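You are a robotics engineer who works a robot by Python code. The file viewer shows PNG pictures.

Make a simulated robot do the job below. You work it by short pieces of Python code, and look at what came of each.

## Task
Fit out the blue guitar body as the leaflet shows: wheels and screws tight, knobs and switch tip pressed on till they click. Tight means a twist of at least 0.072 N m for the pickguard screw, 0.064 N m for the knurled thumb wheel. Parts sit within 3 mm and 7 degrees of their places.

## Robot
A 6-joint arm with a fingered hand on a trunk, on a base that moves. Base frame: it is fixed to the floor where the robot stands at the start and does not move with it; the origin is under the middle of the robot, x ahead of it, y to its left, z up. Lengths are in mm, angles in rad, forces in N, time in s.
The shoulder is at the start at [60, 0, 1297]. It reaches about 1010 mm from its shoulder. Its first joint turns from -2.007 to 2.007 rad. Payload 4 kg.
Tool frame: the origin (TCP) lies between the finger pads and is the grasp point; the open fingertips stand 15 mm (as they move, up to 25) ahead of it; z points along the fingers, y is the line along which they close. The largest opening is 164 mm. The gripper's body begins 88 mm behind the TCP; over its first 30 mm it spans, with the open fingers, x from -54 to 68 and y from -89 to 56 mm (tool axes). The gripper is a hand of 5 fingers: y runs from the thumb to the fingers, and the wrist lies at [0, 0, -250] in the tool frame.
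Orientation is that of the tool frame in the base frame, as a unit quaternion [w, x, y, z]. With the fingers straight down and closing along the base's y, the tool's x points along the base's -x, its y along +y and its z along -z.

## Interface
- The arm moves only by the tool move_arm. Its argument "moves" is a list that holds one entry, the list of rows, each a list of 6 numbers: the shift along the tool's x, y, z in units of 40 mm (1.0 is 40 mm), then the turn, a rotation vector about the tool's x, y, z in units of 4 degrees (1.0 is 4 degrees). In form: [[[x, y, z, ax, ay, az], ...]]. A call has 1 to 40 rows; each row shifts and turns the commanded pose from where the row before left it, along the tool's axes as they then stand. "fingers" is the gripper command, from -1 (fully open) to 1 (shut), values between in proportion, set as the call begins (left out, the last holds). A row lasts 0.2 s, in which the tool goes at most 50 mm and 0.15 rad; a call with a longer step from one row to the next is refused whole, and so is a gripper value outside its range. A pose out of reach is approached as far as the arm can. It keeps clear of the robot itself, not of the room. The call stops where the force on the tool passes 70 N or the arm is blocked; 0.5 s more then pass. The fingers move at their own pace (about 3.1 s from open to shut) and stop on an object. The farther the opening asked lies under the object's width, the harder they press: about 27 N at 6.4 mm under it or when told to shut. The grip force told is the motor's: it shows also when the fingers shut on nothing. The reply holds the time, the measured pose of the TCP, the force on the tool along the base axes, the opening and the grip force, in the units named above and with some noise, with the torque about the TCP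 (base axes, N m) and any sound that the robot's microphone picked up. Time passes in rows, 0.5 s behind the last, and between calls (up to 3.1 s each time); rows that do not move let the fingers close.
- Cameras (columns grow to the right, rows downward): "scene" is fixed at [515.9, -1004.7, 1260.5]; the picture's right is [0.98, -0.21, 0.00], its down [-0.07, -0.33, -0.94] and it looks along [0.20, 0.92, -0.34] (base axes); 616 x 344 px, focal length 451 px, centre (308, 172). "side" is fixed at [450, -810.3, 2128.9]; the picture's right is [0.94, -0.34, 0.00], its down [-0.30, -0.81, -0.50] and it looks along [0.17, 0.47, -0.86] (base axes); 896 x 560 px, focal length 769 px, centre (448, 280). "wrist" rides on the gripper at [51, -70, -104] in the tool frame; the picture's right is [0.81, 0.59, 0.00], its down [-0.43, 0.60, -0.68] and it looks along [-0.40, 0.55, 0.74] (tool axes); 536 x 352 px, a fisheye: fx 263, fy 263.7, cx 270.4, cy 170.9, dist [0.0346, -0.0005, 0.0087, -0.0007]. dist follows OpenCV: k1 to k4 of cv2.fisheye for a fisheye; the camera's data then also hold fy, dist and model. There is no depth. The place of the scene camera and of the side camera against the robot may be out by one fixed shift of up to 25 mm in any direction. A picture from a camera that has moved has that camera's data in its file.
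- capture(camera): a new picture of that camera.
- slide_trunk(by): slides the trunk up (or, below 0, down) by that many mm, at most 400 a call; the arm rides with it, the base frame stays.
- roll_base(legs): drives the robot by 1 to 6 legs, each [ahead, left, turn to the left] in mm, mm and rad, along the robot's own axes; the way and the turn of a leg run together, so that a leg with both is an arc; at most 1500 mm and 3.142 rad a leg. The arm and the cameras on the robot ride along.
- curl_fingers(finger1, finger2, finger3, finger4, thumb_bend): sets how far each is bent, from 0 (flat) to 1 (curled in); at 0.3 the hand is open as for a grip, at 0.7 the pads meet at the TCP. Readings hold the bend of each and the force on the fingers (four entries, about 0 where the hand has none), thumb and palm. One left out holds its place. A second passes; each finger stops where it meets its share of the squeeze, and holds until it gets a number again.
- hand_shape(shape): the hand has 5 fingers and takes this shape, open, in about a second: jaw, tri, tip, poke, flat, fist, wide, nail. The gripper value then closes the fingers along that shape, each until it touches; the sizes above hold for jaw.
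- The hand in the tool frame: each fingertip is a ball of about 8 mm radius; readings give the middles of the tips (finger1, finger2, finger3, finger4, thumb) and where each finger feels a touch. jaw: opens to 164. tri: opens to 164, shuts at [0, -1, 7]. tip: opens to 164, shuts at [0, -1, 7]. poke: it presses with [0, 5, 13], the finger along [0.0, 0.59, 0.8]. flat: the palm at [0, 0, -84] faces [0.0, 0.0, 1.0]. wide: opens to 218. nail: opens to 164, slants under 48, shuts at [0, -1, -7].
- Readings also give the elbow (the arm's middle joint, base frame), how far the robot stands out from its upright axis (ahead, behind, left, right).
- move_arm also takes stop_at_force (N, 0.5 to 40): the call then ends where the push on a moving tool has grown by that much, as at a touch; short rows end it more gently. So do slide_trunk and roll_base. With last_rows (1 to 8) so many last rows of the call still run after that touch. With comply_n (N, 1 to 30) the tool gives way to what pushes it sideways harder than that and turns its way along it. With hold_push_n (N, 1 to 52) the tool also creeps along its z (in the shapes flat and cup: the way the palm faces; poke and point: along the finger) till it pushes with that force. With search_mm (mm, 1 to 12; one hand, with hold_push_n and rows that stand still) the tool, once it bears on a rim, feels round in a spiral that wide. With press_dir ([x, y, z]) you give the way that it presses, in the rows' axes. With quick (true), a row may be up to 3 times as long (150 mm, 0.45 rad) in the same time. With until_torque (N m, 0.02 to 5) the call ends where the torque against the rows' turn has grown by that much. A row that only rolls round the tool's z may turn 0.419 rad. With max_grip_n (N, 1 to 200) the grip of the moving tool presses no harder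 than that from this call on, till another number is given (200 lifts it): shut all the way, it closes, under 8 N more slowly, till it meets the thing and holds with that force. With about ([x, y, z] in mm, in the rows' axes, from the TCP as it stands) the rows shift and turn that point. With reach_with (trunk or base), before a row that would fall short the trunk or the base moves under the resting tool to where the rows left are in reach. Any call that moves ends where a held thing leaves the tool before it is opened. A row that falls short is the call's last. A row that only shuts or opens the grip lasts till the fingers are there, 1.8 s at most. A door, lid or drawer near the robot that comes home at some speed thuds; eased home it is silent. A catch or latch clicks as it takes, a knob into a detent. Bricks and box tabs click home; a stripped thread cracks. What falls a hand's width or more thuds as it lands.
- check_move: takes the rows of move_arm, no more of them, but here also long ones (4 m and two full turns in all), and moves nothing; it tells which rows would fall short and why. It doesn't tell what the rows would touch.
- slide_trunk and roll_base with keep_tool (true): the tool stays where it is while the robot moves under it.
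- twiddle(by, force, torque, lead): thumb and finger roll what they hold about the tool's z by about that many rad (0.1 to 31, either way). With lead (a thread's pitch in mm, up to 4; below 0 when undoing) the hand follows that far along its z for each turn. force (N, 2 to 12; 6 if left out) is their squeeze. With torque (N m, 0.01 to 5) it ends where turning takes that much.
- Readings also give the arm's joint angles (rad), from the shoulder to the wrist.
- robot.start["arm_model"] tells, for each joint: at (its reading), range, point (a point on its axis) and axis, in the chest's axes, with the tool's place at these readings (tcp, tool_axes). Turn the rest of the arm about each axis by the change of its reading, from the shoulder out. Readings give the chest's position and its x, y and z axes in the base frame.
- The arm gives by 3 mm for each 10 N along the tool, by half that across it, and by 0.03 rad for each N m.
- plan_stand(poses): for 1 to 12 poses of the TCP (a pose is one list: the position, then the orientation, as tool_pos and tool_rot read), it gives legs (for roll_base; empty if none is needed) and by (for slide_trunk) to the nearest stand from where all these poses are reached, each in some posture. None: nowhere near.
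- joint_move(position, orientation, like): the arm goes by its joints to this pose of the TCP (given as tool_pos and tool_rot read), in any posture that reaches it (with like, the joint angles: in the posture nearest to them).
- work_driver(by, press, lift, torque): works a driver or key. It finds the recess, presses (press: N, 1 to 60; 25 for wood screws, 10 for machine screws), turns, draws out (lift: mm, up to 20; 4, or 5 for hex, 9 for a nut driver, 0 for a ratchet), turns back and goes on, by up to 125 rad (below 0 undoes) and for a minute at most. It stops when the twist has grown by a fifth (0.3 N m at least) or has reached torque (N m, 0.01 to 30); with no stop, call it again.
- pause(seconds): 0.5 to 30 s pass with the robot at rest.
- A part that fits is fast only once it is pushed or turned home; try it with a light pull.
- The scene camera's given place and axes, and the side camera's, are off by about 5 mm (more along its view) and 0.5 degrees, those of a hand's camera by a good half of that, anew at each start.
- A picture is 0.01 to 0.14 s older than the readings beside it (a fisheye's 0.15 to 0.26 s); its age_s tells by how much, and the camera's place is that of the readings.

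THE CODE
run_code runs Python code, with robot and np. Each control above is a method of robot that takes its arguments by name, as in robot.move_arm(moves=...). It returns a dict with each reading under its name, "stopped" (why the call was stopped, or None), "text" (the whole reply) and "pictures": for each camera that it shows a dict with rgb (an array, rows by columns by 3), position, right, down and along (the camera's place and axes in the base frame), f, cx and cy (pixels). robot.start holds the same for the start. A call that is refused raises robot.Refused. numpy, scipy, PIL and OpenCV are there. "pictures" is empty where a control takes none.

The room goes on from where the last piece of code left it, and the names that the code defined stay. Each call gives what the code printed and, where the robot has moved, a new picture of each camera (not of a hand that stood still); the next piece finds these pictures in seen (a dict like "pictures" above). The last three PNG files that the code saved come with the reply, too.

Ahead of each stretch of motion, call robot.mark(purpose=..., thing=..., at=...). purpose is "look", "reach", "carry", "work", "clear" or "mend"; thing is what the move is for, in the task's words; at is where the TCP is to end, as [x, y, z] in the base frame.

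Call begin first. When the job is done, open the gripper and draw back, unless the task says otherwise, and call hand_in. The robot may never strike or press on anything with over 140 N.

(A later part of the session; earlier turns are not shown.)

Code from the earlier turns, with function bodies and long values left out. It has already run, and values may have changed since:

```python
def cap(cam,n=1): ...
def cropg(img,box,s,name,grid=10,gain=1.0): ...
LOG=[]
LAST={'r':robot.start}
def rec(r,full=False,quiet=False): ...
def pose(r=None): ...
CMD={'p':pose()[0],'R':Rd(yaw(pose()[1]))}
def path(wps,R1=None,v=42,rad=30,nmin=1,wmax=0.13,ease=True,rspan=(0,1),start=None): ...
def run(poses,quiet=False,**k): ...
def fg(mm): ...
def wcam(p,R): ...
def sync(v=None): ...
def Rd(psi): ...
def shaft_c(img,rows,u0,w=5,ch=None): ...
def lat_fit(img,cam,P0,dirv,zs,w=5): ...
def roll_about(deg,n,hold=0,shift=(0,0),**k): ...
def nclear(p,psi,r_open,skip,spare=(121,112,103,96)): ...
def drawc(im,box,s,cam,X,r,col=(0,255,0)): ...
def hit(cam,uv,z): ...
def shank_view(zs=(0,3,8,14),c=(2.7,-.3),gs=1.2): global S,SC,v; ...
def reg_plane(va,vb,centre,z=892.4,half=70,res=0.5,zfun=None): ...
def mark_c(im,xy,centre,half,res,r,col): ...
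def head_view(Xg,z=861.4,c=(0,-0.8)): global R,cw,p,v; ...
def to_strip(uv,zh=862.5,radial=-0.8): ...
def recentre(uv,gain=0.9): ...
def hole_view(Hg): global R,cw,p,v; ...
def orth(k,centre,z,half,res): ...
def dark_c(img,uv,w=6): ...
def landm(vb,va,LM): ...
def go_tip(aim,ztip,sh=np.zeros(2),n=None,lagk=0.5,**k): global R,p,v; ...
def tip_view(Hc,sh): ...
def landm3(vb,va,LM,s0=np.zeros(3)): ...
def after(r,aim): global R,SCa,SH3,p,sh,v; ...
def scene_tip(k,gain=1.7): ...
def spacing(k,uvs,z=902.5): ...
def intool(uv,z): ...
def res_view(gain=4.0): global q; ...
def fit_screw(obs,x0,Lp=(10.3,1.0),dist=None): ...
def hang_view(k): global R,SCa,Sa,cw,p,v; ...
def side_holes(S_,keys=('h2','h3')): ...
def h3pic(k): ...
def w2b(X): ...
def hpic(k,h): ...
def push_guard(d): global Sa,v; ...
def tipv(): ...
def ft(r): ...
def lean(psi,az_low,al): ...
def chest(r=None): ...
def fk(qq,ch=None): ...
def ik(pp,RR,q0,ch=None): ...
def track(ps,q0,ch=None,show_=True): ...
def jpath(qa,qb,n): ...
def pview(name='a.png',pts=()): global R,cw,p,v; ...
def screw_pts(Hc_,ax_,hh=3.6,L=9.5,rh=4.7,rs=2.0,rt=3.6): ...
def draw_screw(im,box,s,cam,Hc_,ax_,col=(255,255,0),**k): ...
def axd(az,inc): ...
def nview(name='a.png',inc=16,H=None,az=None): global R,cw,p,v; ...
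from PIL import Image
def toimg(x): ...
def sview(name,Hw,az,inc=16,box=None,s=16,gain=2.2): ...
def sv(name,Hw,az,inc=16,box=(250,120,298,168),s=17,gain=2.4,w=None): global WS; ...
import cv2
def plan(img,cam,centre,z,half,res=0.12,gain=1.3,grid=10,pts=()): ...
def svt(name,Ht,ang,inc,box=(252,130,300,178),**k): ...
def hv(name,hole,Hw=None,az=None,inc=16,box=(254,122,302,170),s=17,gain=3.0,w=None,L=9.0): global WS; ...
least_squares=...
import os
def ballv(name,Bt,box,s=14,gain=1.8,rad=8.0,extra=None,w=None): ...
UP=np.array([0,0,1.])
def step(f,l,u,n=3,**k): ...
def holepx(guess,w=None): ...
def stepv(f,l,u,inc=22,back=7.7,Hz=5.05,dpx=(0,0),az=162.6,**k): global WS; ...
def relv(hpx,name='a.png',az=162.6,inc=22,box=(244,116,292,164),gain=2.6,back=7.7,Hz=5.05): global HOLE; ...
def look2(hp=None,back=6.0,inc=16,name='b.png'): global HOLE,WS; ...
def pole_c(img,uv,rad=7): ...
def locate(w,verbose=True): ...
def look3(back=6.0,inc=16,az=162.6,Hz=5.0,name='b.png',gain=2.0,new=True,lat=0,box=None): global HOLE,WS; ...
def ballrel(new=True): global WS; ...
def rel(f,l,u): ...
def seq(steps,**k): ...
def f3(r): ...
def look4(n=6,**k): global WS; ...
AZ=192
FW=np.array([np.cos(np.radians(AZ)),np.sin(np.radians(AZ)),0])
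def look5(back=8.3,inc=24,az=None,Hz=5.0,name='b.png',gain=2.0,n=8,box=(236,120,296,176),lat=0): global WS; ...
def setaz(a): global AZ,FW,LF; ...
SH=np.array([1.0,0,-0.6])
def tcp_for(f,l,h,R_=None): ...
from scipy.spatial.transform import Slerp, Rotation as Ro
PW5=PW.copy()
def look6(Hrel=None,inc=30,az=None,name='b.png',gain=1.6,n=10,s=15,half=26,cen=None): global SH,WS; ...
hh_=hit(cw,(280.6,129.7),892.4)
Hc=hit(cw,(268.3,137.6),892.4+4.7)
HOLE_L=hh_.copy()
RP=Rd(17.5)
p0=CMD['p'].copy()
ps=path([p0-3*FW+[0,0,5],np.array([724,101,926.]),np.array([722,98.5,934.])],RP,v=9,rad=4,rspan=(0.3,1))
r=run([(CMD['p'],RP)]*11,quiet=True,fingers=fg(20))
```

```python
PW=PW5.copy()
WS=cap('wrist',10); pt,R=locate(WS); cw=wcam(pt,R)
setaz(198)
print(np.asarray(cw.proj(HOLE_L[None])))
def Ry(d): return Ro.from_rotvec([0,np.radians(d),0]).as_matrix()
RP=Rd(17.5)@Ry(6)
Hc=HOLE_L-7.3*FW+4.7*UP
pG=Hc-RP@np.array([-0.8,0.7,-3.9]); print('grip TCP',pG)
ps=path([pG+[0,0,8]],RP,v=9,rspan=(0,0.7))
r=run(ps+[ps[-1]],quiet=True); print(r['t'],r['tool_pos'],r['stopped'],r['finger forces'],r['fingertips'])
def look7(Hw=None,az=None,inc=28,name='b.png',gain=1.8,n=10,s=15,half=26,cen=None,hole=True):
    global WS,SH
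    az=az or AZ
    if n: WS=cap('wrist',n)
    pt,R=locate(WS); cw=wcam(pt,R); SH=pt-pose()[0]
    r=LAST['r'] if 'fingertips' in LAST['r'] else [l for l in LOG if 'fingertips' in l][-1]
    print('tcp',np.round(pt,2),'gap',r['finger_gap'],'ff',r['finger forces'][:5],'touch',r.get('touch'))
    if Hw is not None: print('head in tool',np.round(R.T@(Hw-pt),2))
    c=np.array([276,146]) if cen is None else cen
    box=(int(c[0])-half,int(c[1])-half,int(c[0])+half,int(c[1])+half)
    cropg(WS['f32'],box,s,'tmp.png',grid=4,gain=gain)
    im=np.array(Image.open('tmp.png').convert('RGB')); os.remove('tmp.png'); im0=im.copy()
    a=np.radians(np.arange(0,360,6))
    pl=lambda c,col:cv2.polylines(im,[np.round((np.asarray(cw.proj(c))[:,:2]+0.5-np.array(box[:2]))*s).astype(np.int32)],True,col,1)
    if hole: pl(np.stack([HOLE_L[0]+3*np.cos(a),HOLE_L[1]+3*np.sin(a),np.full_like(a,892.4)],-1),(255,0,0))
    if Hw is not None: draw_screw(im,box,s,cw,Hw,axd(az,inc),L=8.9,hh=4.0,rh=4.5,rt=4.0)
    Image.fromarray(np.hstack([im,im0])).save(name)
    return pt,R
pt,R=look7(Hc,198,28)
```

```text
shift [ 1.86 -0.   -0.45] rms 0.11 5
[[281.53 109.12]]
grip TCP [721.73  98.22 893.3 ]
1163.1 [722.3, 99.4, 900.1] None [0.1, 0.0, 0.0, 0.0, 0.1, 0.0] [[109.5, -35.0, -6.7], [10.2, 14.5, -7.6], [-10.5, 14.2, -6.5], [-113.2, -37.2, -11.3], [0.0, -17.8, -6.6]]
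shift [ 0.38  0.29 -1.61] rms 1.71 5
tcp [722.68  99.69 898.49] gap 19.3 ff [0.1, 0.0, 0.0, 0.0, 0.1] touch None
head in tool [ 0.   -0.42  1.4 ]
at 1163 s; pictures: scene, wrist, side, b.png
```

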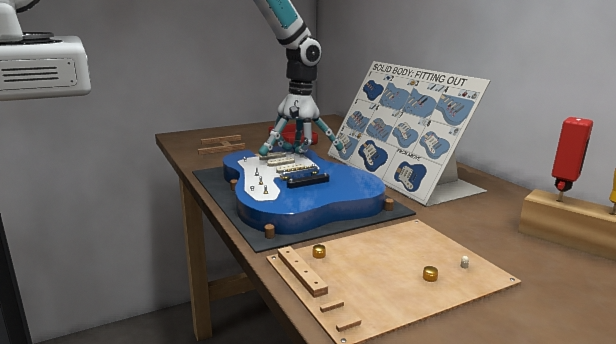

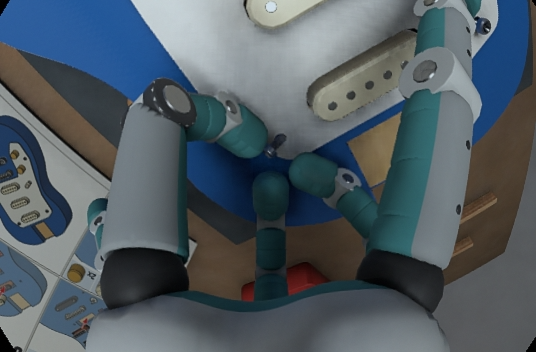

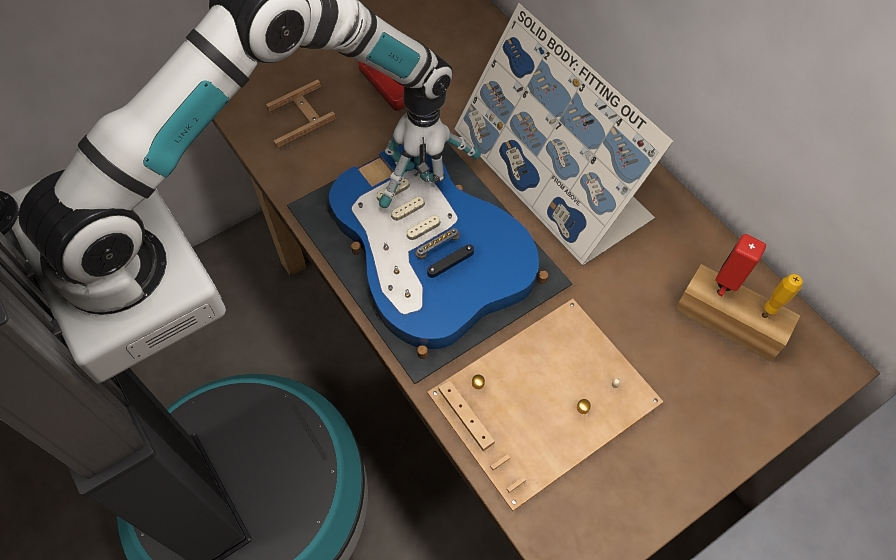

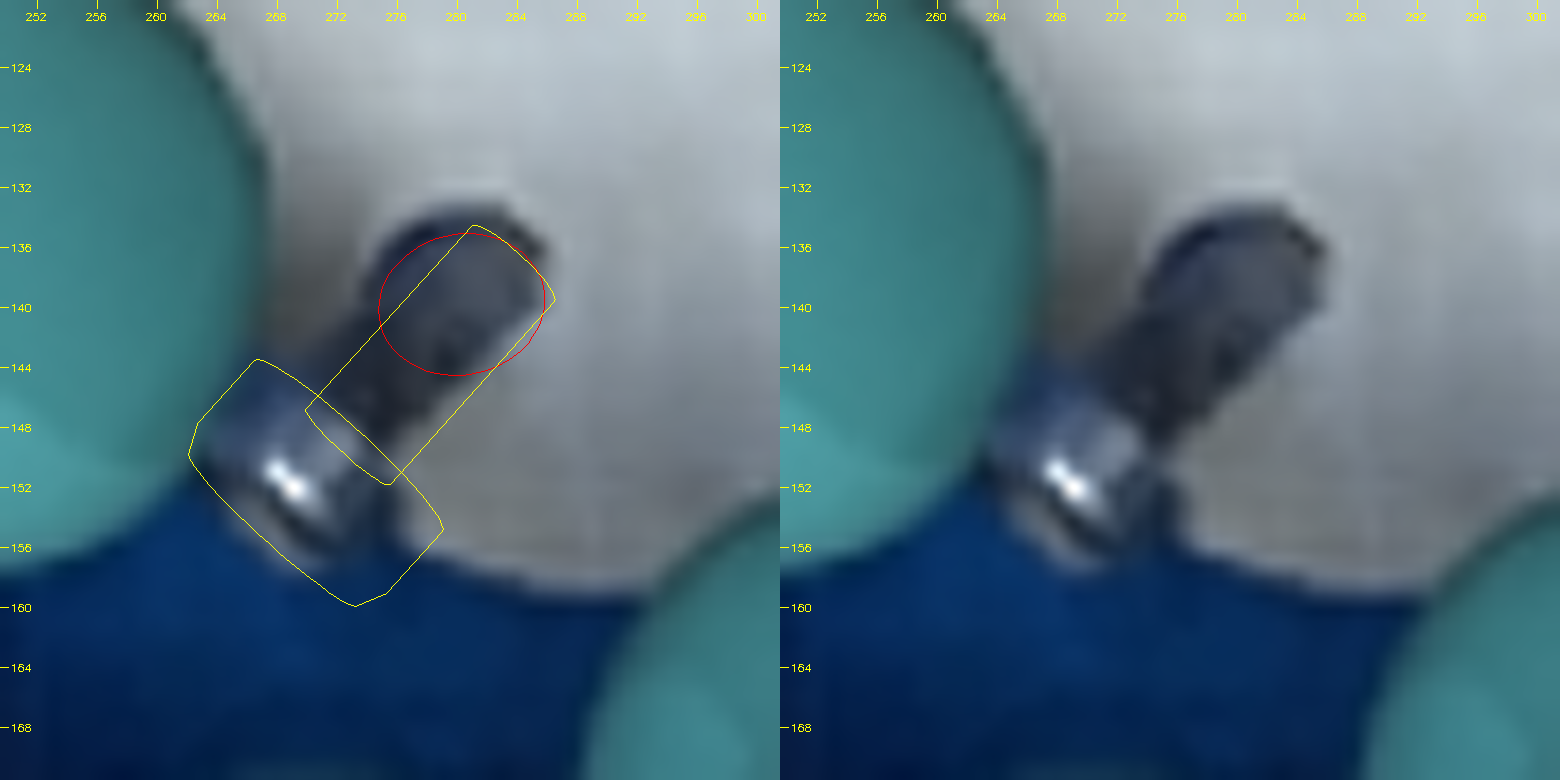

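```python
def locate(w,verbose=True):
    p,R=pose(); d=np.zeros(3); PWx=PW5
    cw=wcam(p,R); pr=np.asarray(cw.proj(PWx))[:,:2]
    us=[]
    for u_ in pr:
        try: us.append(pole_c(w['f32'],u_,7))
        except Exception: us.append(None)
    ok=[i for i,u_ in enumerate(us) if u_ is not None and np.all(np.isfinite(u_)) and np.linalg.norm(u_-pr[i])<8]
    while True:
        U=np.array([us[i] for i in ok])
        f=lambda d_:np.concatenate([(np.asarray(wcam(p+d_,R).proj(PWx[ok]))[:,:2]-U).ravel(),[d_[2]*0.5]])
        o=least_squares(f,np.zeros(3)); d=o.x; rms=np.sqrt(np.mean(o.fun[:-1]**2))
        if rms<0.4 or len(ok)<=2: break
        ok=ok[:-1]
    if verbose: print('shift',np.round(d,2),'rms',np.round(rms,2),ok)
    return p+d,R
pt,R=locate(WS); cw=wcam(pt,R)
hh_=hit(cw,(279.8,138.4),892.4); Hc=hit(cw,(269.6,150.6),892.4+4.7); d=hh_-Hc
print('hole',hh_,'head',Hc,np.degrees(np.arctan2(d[1],d[0]))%360,np.hypot(d[0],d[1]))
HOLE_L=hh_
pt,R=look7(Hc,198,28,n=0)
pG=Hc-RP@np.array([-0.8,0.7,-3.9]); print('grip TCP true',pG,'delta',pG-pt,'cmd',CMD['p'])
Image.fromarray(plan(WS['f32'],cw,(722,98),892.4,30,res=0.08,gain=1.6,pts=[tuple((pG+RP@np.array(t))[:2])+(1.5,) for t in ([0,-17.8,0],[10.2,14.5,0],[-10.5,14.2,0],[0,-12,0],[7,9.7,0],[-7,9.7,0])])).save('a.png')
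```

```text
shift [ 0.48  0.15 -0.28] rms 0.1 [0, 1, 2, 3]
hole [715.89  96.75 892.4 ] head [722.95  99.05 897.1 ] 198.05836424115324 7.420488186388882
shift [ 0.48  0.15 -0.28] rms 0.1 [0, 1, 2, 3]
tcp [722.78  99.55 899.82] gap 19.3 ff [0.1, 0.0, 0.0, 0.0, 0.1] touch None
head in tool [-0.29 -0.54  2.71]
grip TCP true [722.01  98.02 893.3 ] delta [-0.77 -1.53 -6.52] cmd [721.73  98.22 901.3 ]
at 1163 s; pictures: b.png, a.png
```

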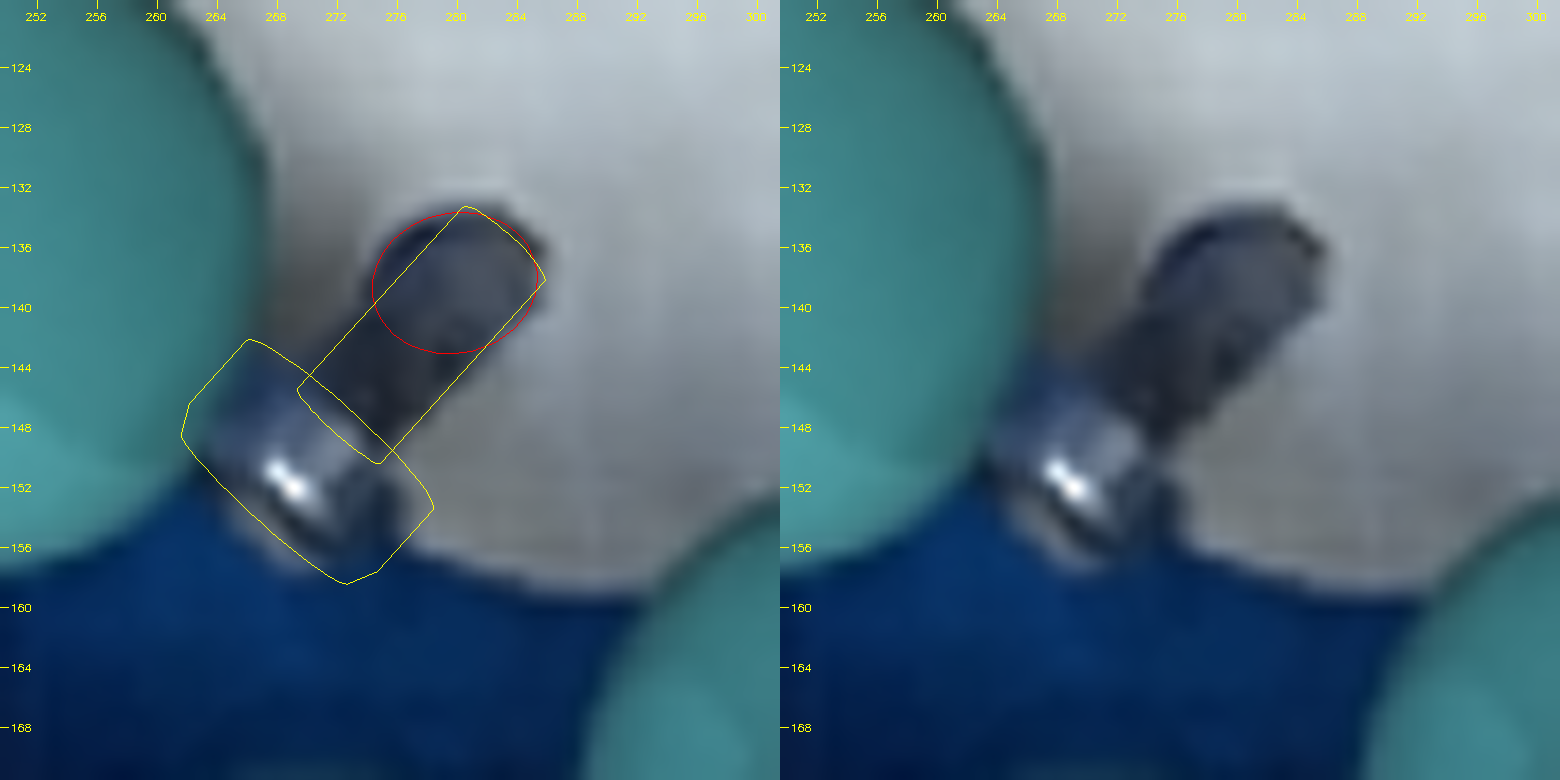

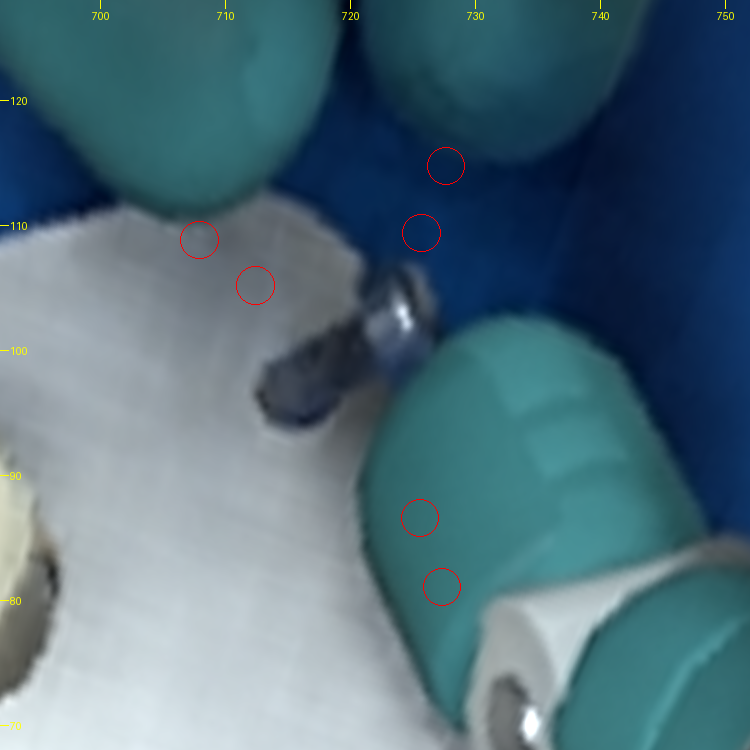

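```python
robot.mark(purpose="mend", thing="pickguard screw 4, nail pinch on its head", at=[722,98,893])
tg=CMD['p']+np.array([-0.3,-0.8,-8.0])
ps=path([tg],RP,v=2.5)
r=run(ps+[ps[-1]],quiet=True); print(r['t'],r['tool_pos'],r['stopped'],r['wrist_force'],r['fingertips'])
pt,R=look7(Hc,198,28,cen=(272,156))
```

```text
1164.7 [722.3, 98.1, 892.9] None [1.1, -0.4, 1.5] [[109.5, -35.0, -6.7], [10.2, 14.5, -7.6], [-10.5, 14.2, -6.5], [-113.2, -37.2, -11.3], [0.4, -16.4, -7.4]]
shift [ 0.6   0.1  -0.29] rms 0.11 [0, 1, 2]
tcp [722.9   98.2  892.61] gap 19.5 ff [0.0, 0.1, 0.1, 0.0, 2.0] touch [None, None, None, None, [-4.9, -11.1, -0.3]]
head in tool [ 0.16  0.8  -4.49]
at 1165 s; pictures: scene, wrist, side, b.png
```

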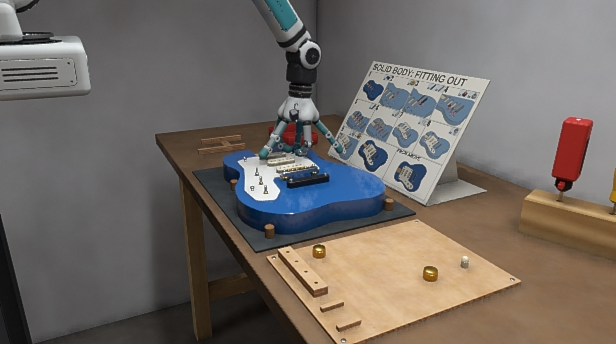

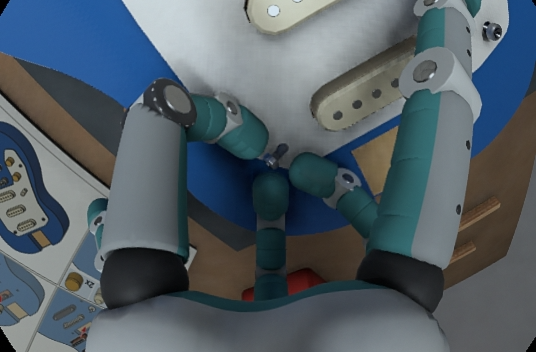

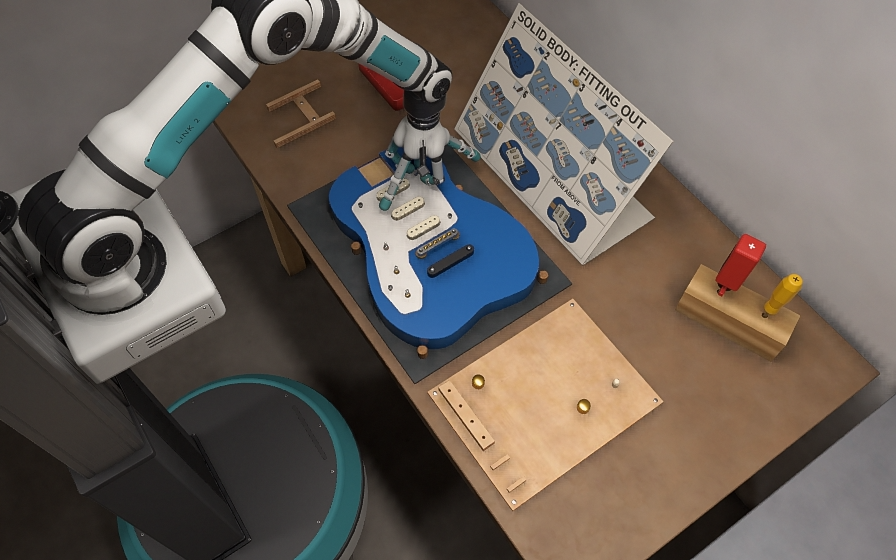

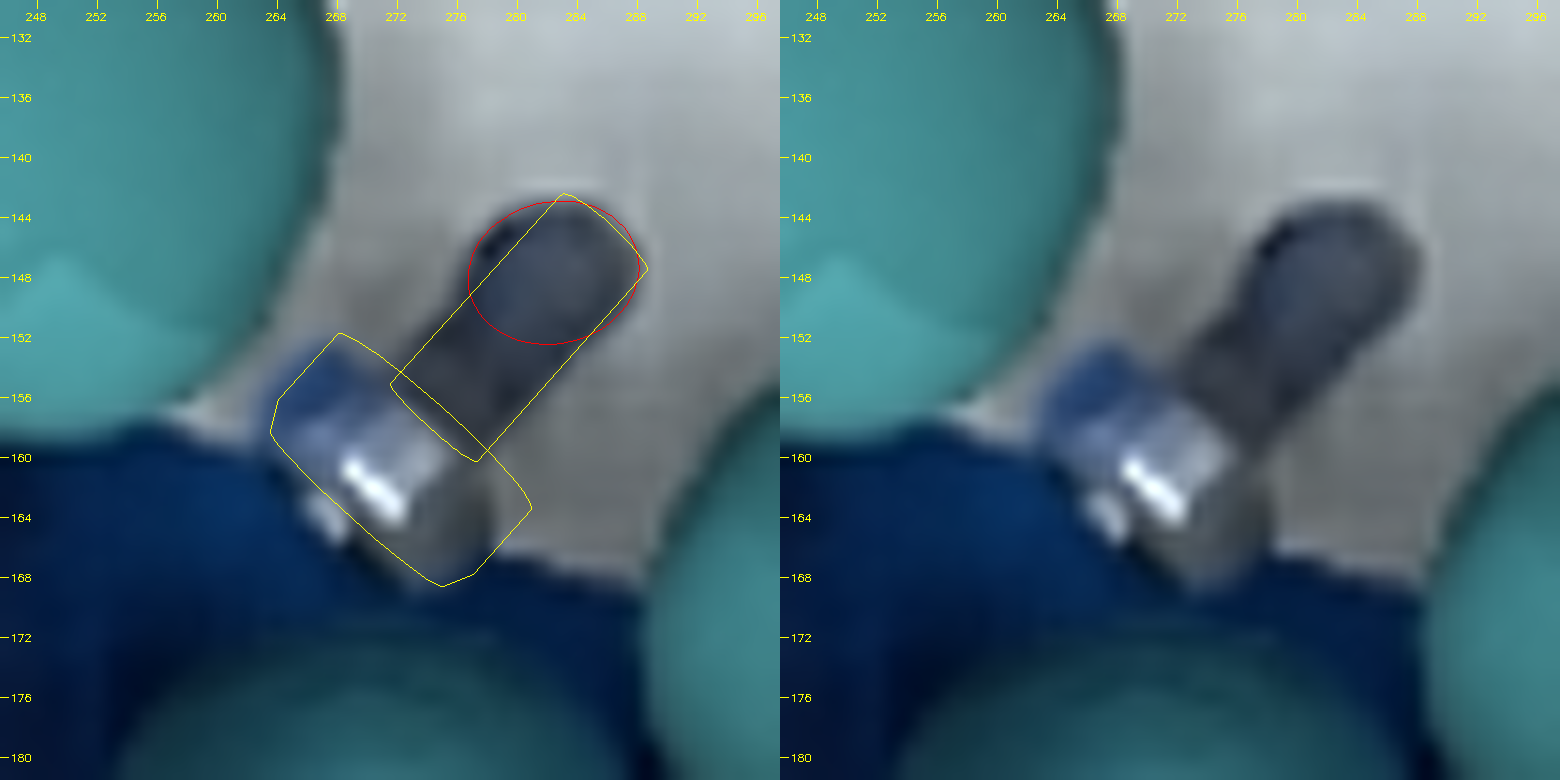

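```python
r=run([(CMD['p'],RP)]*5,quiet=True,fingers=fg(5.5),max_grip_n=3); print(r['t'],r['tool_pos'],r['stopped'],r['wrist_force'],r['finger_force'],r['fingertips'])
pt,R=look7(Hc,198,28,cen=(272,156))
```

```text
1166.3 [722.0, 99.3, 892.5] None [-0.9, -0.5, -0.3] 3.6 [[102.7, -34.0, -3.6], [6.7, 10.6, -7.6], [-6.6, 8.9, -8.8], [-102.8, -33.1, -2.4], [-0.2, -11.8, -8.6]]
shift [ 0.82 -1.15 -0.89] rms 0.17 [0, 1, 2, 3]
tcp [722.82  98.15 891.61] gap 10.9 ff [0.0, 0.5, 0.1, 0.0, 0.0] touch [None, [2.6, 6.2, -0.9], None, None, None]
head in tool [ 0.17  0.83 -5.5 ]
at 1166 s; pictures: scene, wrist, side, b.png
```

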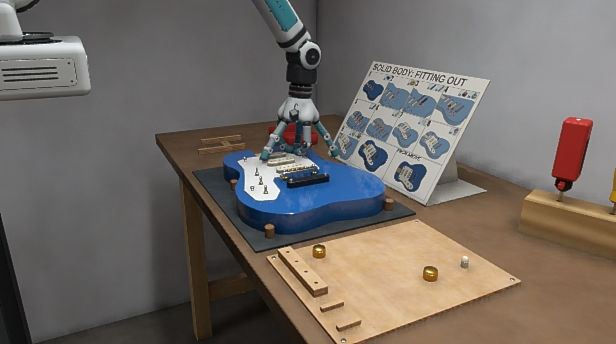

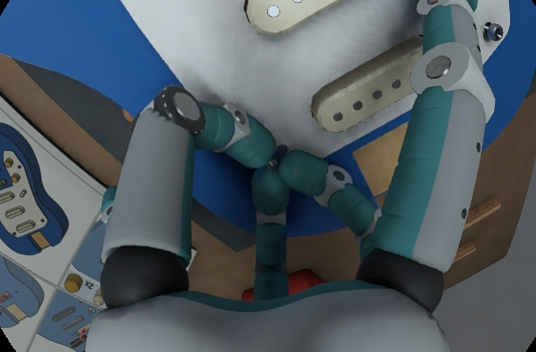

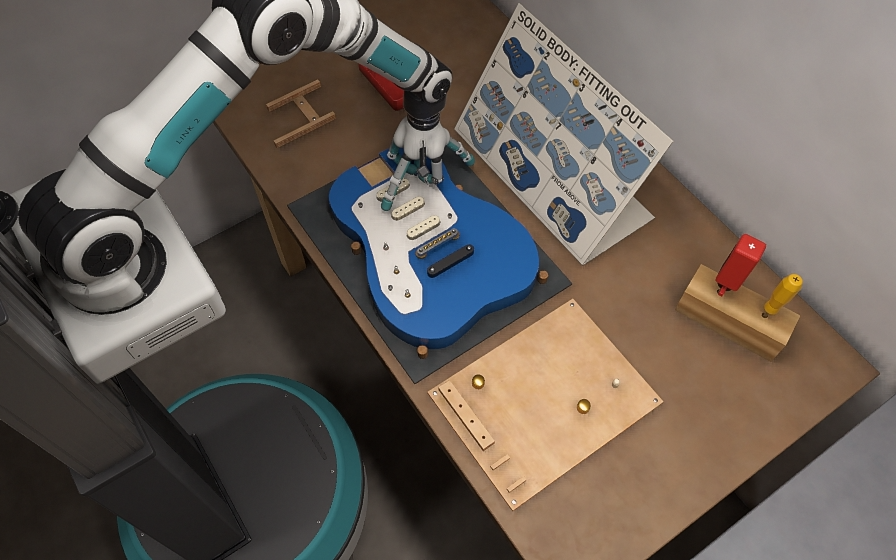

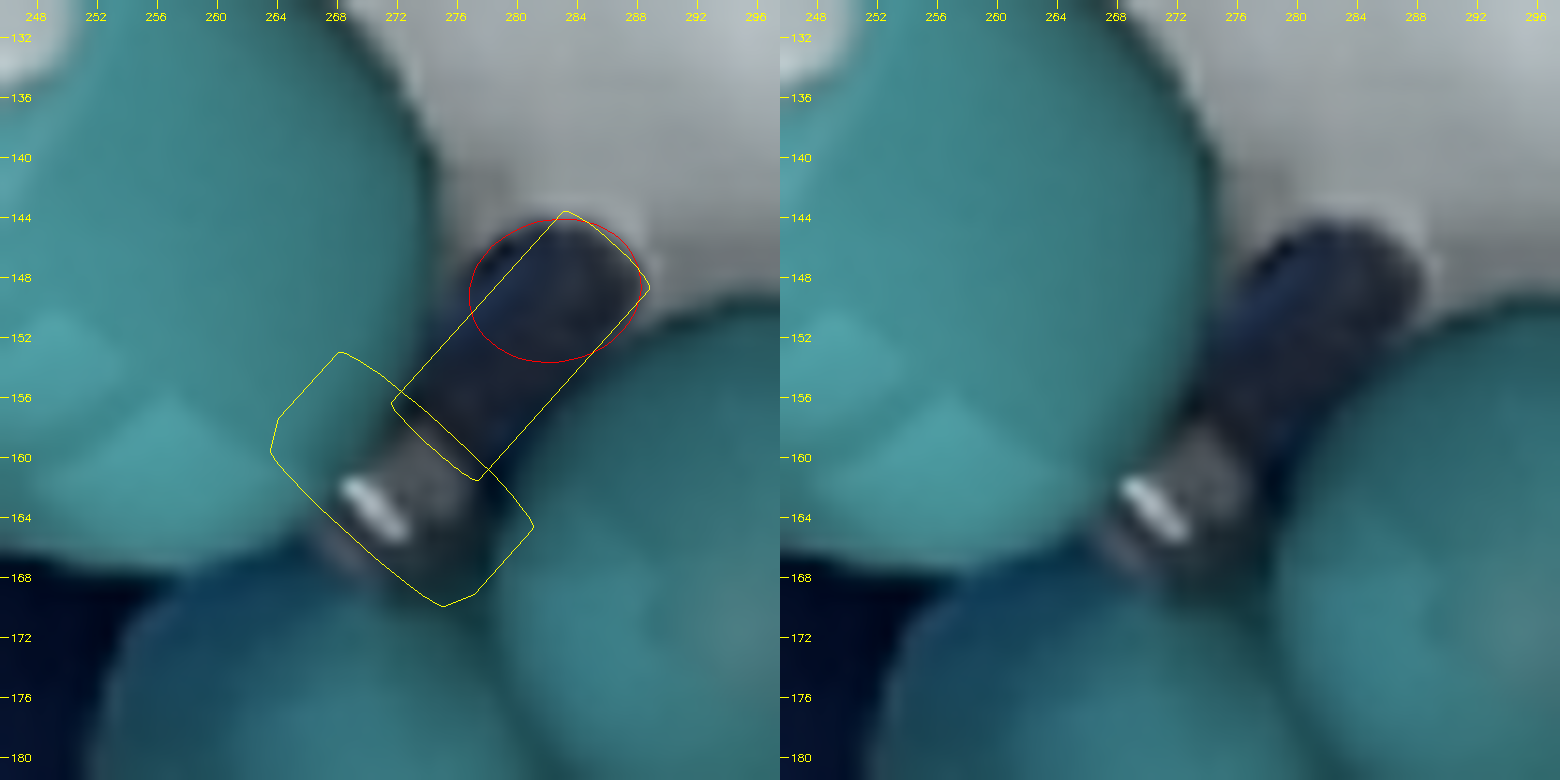

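```python
r=robot.pause(seconds=0.5); rec(r,quiet=True); print(r['t'],r['tool_pos'],r['wrist_force'],r['finger_gap'],r['finger_force'],r['finger forces'],r['fingertips'],r.get('touch'))
pt,R=look7(Hc,198,28,cen=(272,156))
```

```text
1166.8 [722.1, 99.3, 892.5] [-0.7, -0.8, 0.0] 10.9 3.2 [0.0, 0.4, 0.0, 0.0, 0.0, 0.0] [[101.7, -33.2, -2.3], [6.7, 10.6, -7.6], [-6.6, 8.9, -8.8], [-102.8, -33.1, -2.4], [-0.2, -11.8, -8.6]] [None, [1.9, 6.1, -1.7], None, None, None]
shift [ 0.87 -1.36 -0.57] rms 0.2 [0, 1, 2]
tcp [722.97  97.94 891.93] gap 10.9 ff [0.0, 0.4, 0.0, 0.0, 0.0] touch [None, [1.9, 6.1, -1.7], None, None, None]
head in tool [ 0.22  1.08 -5.18]
at 1167 s; pictures: scene, wrist, side, b.png
```

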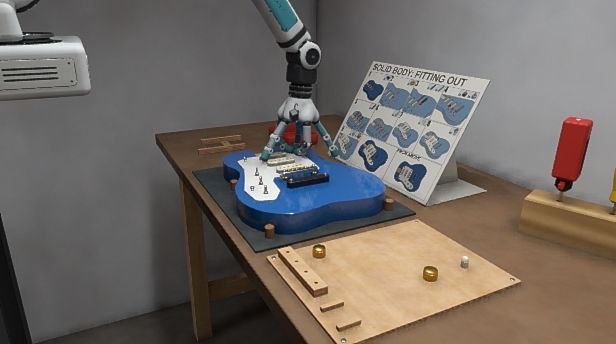

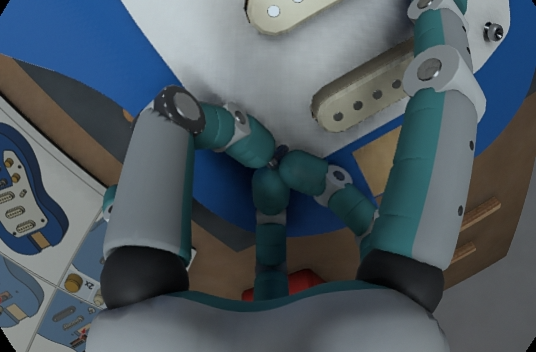

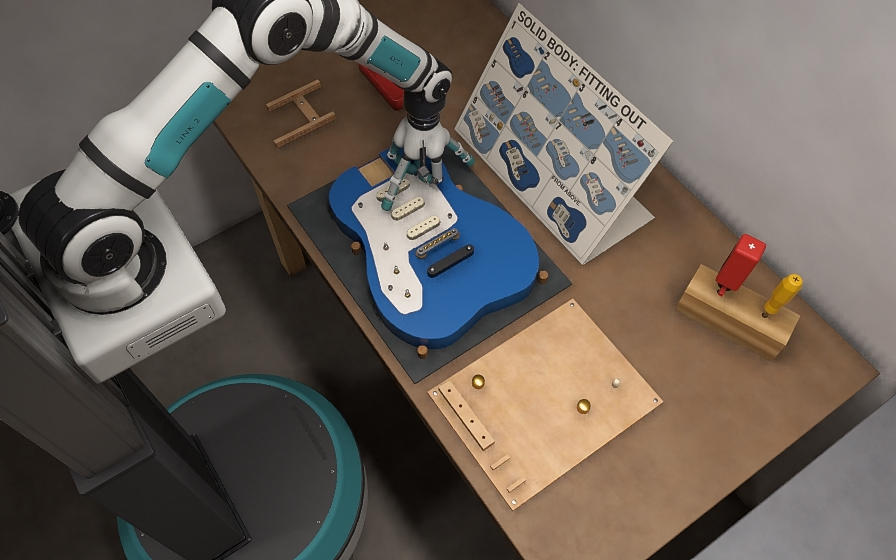

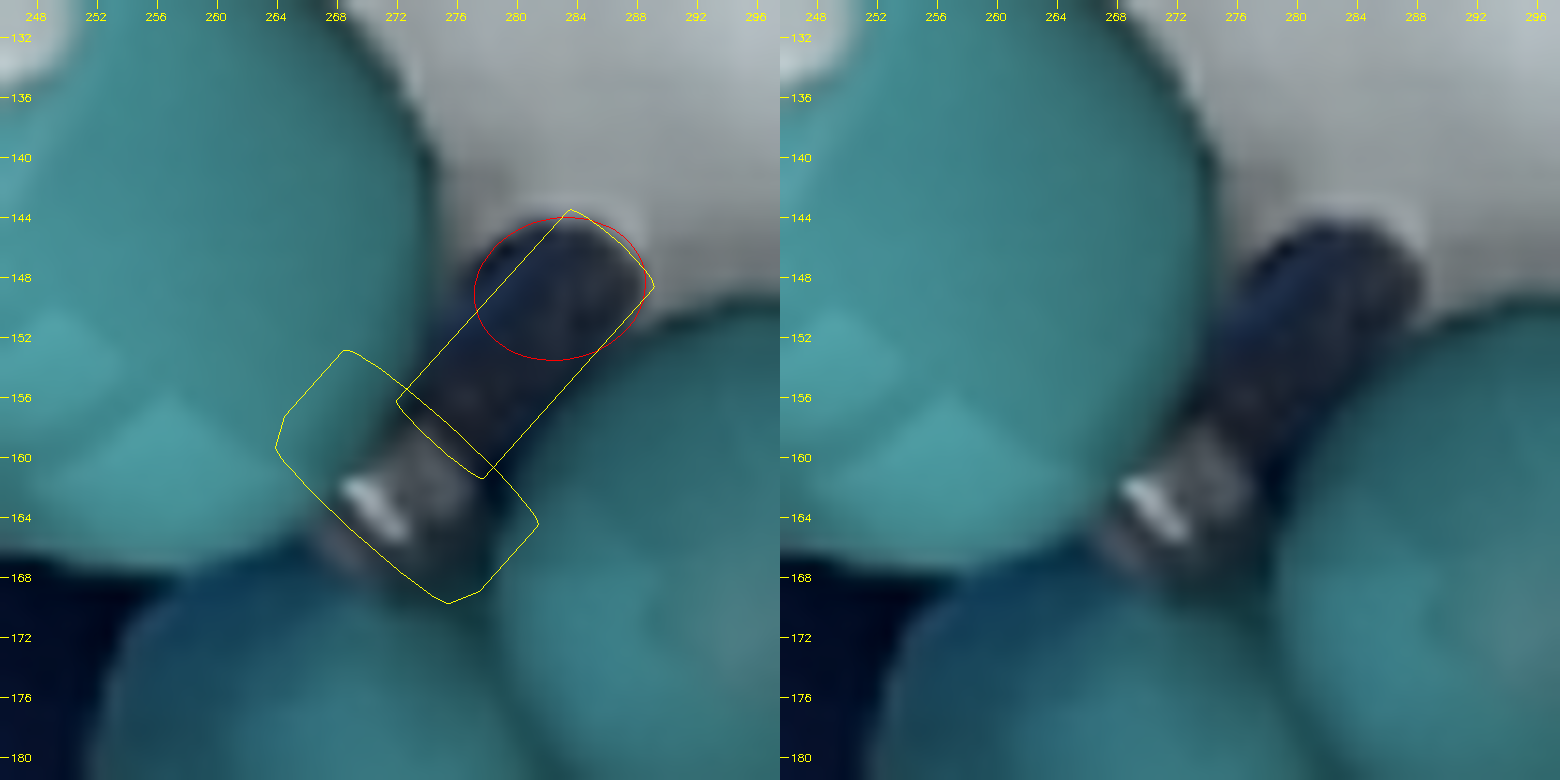

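```python
r=run([(CMD['p'],RP)]*3,quiet=True,max_grip_n=4.5); print(r['t'],r['tool_pos'],r['stopped'],r['wrist_force'],r['finger_force'],r['fingertips'])
pt,R=look7(Hc,198,28,cen=(272,156))
```

```text
1167.5 [722.1, 99.3, 892.5] None [-0.8, -0.2, -0.1] 2.9 [[101.7, -33.2, -2.3], [6.7, 10.6, -7.6], [-6.6, 8.9, -8.8], [-102.8, -33.1, -2.4], [-0.2, -11.8, -8.6]]
shift [ 0.95 -1.42 -0.46] rms 0.16 [0, 1, 2]
tcp [723.05  97.88 892.04] gap 10.9 ff [0.0, 0.5, 0.1, 0.1, 0.0] touch [None, [1.1, 6.8, -0.7], None, None, None]
head in tool [ 0.26  1.16 -5.06]
at 1168 s; pictures: scene, wrist, side, b.png
```

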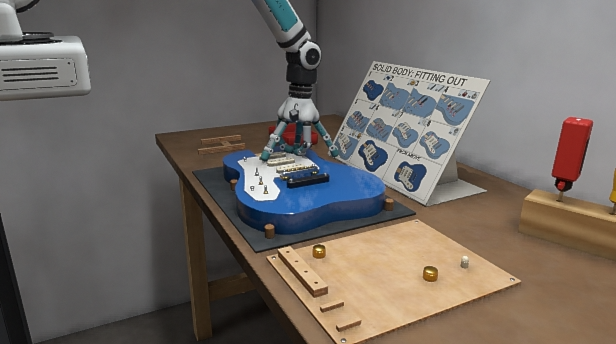

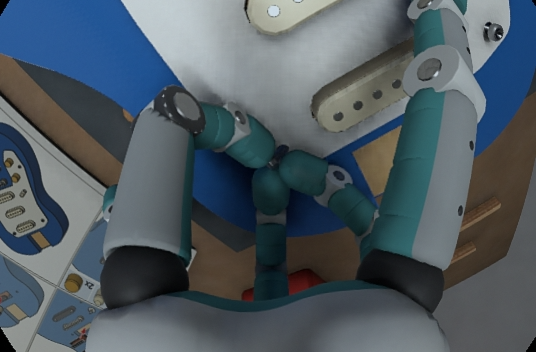

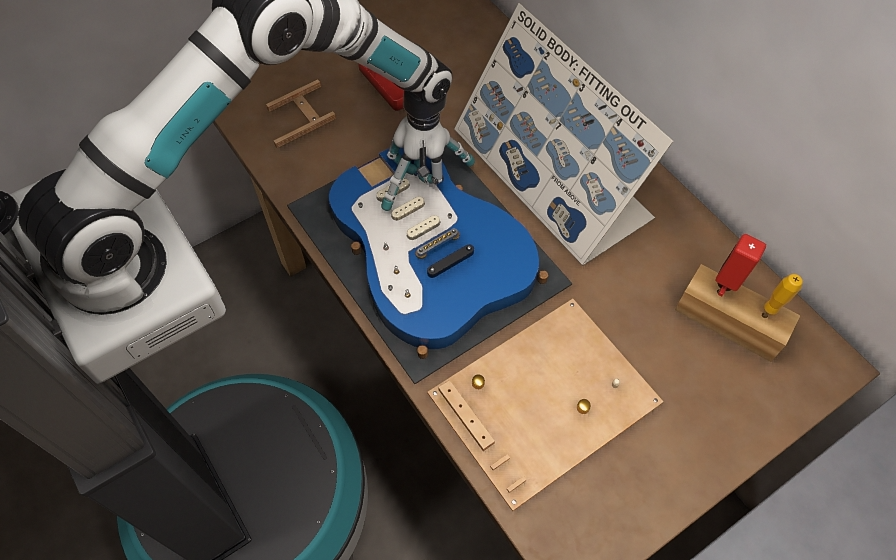

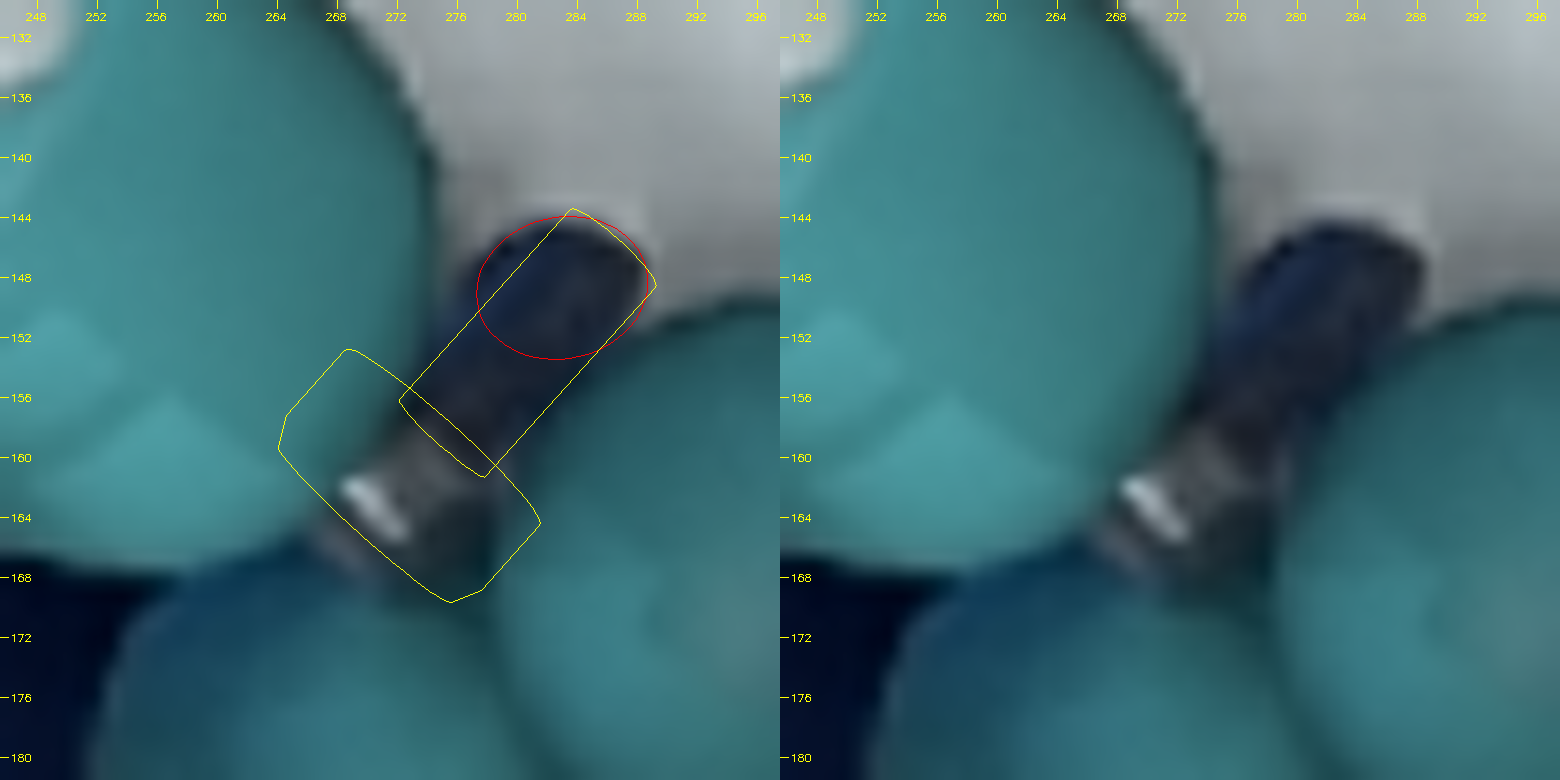

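```python
r=run([(CMD['p'],RP)]*4,quiet=True,fingers=fg(1.5),max_grip_n=4.5); print(r['t'],r['tool_pos'],r['stopped'],r['wrist_force'],r['finger_force'],r['fingertips'])
pt,R=look7(Hc,198,28,cen=(272,156))
```

```text
1168.5 [722.1, 99.3, 892.5] None [-0.2, -0.2, 1.1] 2.8 [[101.7, -33.2, -2.3], [6.7, 10.6, -7.6], [-6.6, 8.9, -8.8], [-102.8, -33.1, -2.4], [-0.2, -11.8, -8.6]]
shift [ 0.93 -1.41 -0.5 ] rms 0.17 [0, 1, 2]
tcp [723.03  97.89 892.  ] gap 10.9 ff [0.1, 0.5, 0.1, 0.0, 0.1] touch [None, [1.7, 6.1, -2.4], None, None, None]
head in tool [ 0.25  1.13 -5.1 ]
at 1169 s; pictures: scene, wrist, side, b.png
```

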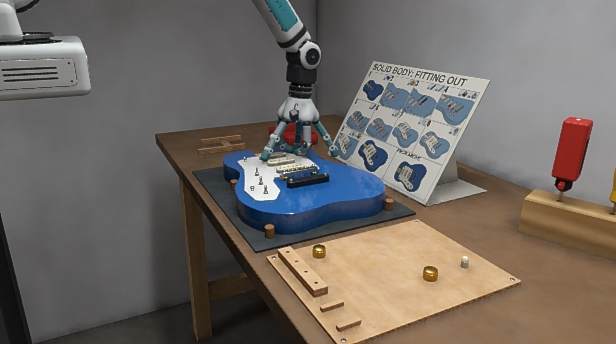

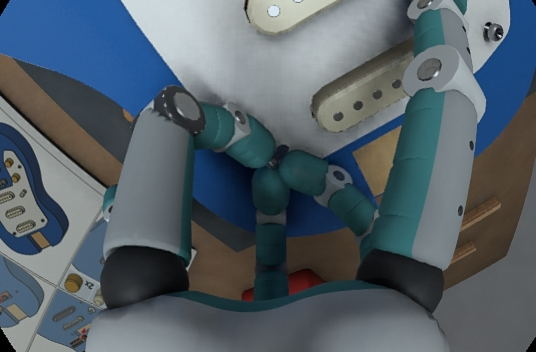

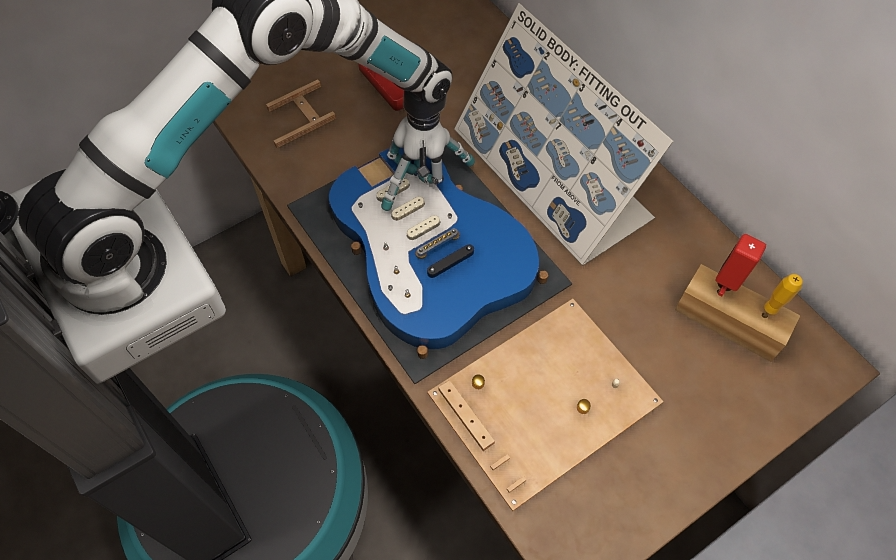

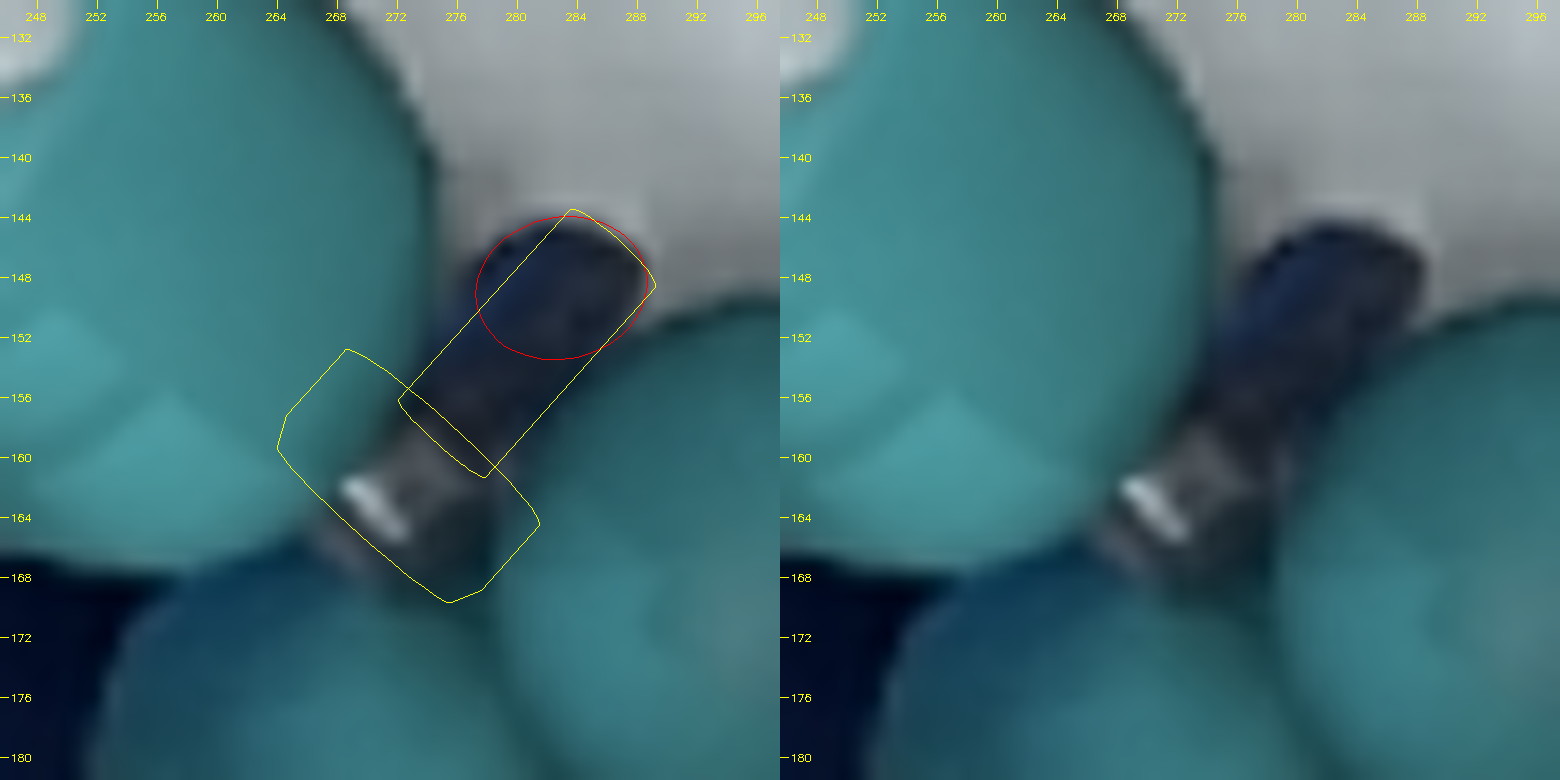

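```python
r=run([(CMD['p'],RP)]*1,quiet=True,fingers=fg(13)); print(r['t'],r['tool_pos'],r['finger_gap'],r['finger_force'],r['finger forces'],r['fingertips'])
r=run([(CMD['p'],RP)]*4,quiet=True,fingers=1,max_grip_n=5); print(r['t'],r['tool_pos'],r['stopped'],r['wrist_force'],r['finger_force'],r['fingertips'])
pt,R=look7(Hc,198,28,cen=(272,156))
```

```text
1169.2 [722.2, 99.4, 893.0] 13.1 0.1 [0.0, 0.2, 0.2, 0.0, 1.3, 0.0] [[109.7, -35.0, -6.9], [8.1, 11.0, -7.6], [-8.1, 11.3, -7.9], [-112.1, -36.5, -10.1], [0.0, -15.0, -7.3]]
1170.5 [721.8, 99.0, 892.5] None [0.3, 0.1, -0.1] 3.4 [[103.3, -34.4, -2.1], [4.6, 6.1, -9.2], [-6.3, 8.0, -8.0], [-102.5, -33.7, -2.4], [0.2, -9.3, -9.1]]
shift [ 1.31 -0.69 -0.43] rms 0.15 [0, 1, 2]
tcp [723.11  98.31 892.07] gap 5.7 ff [0.1, 1.1, 1.6, 0.0, 1.6] touch [None, [2.9, 4.2, -5.0], [-1.9, 4.9, -5.4], None, [0.0, -4.0, -4.9]]
head in tool [ 0.46  0.77 -5.01]
at 1171 s; pictures: scene, wrist, side, b.png
```

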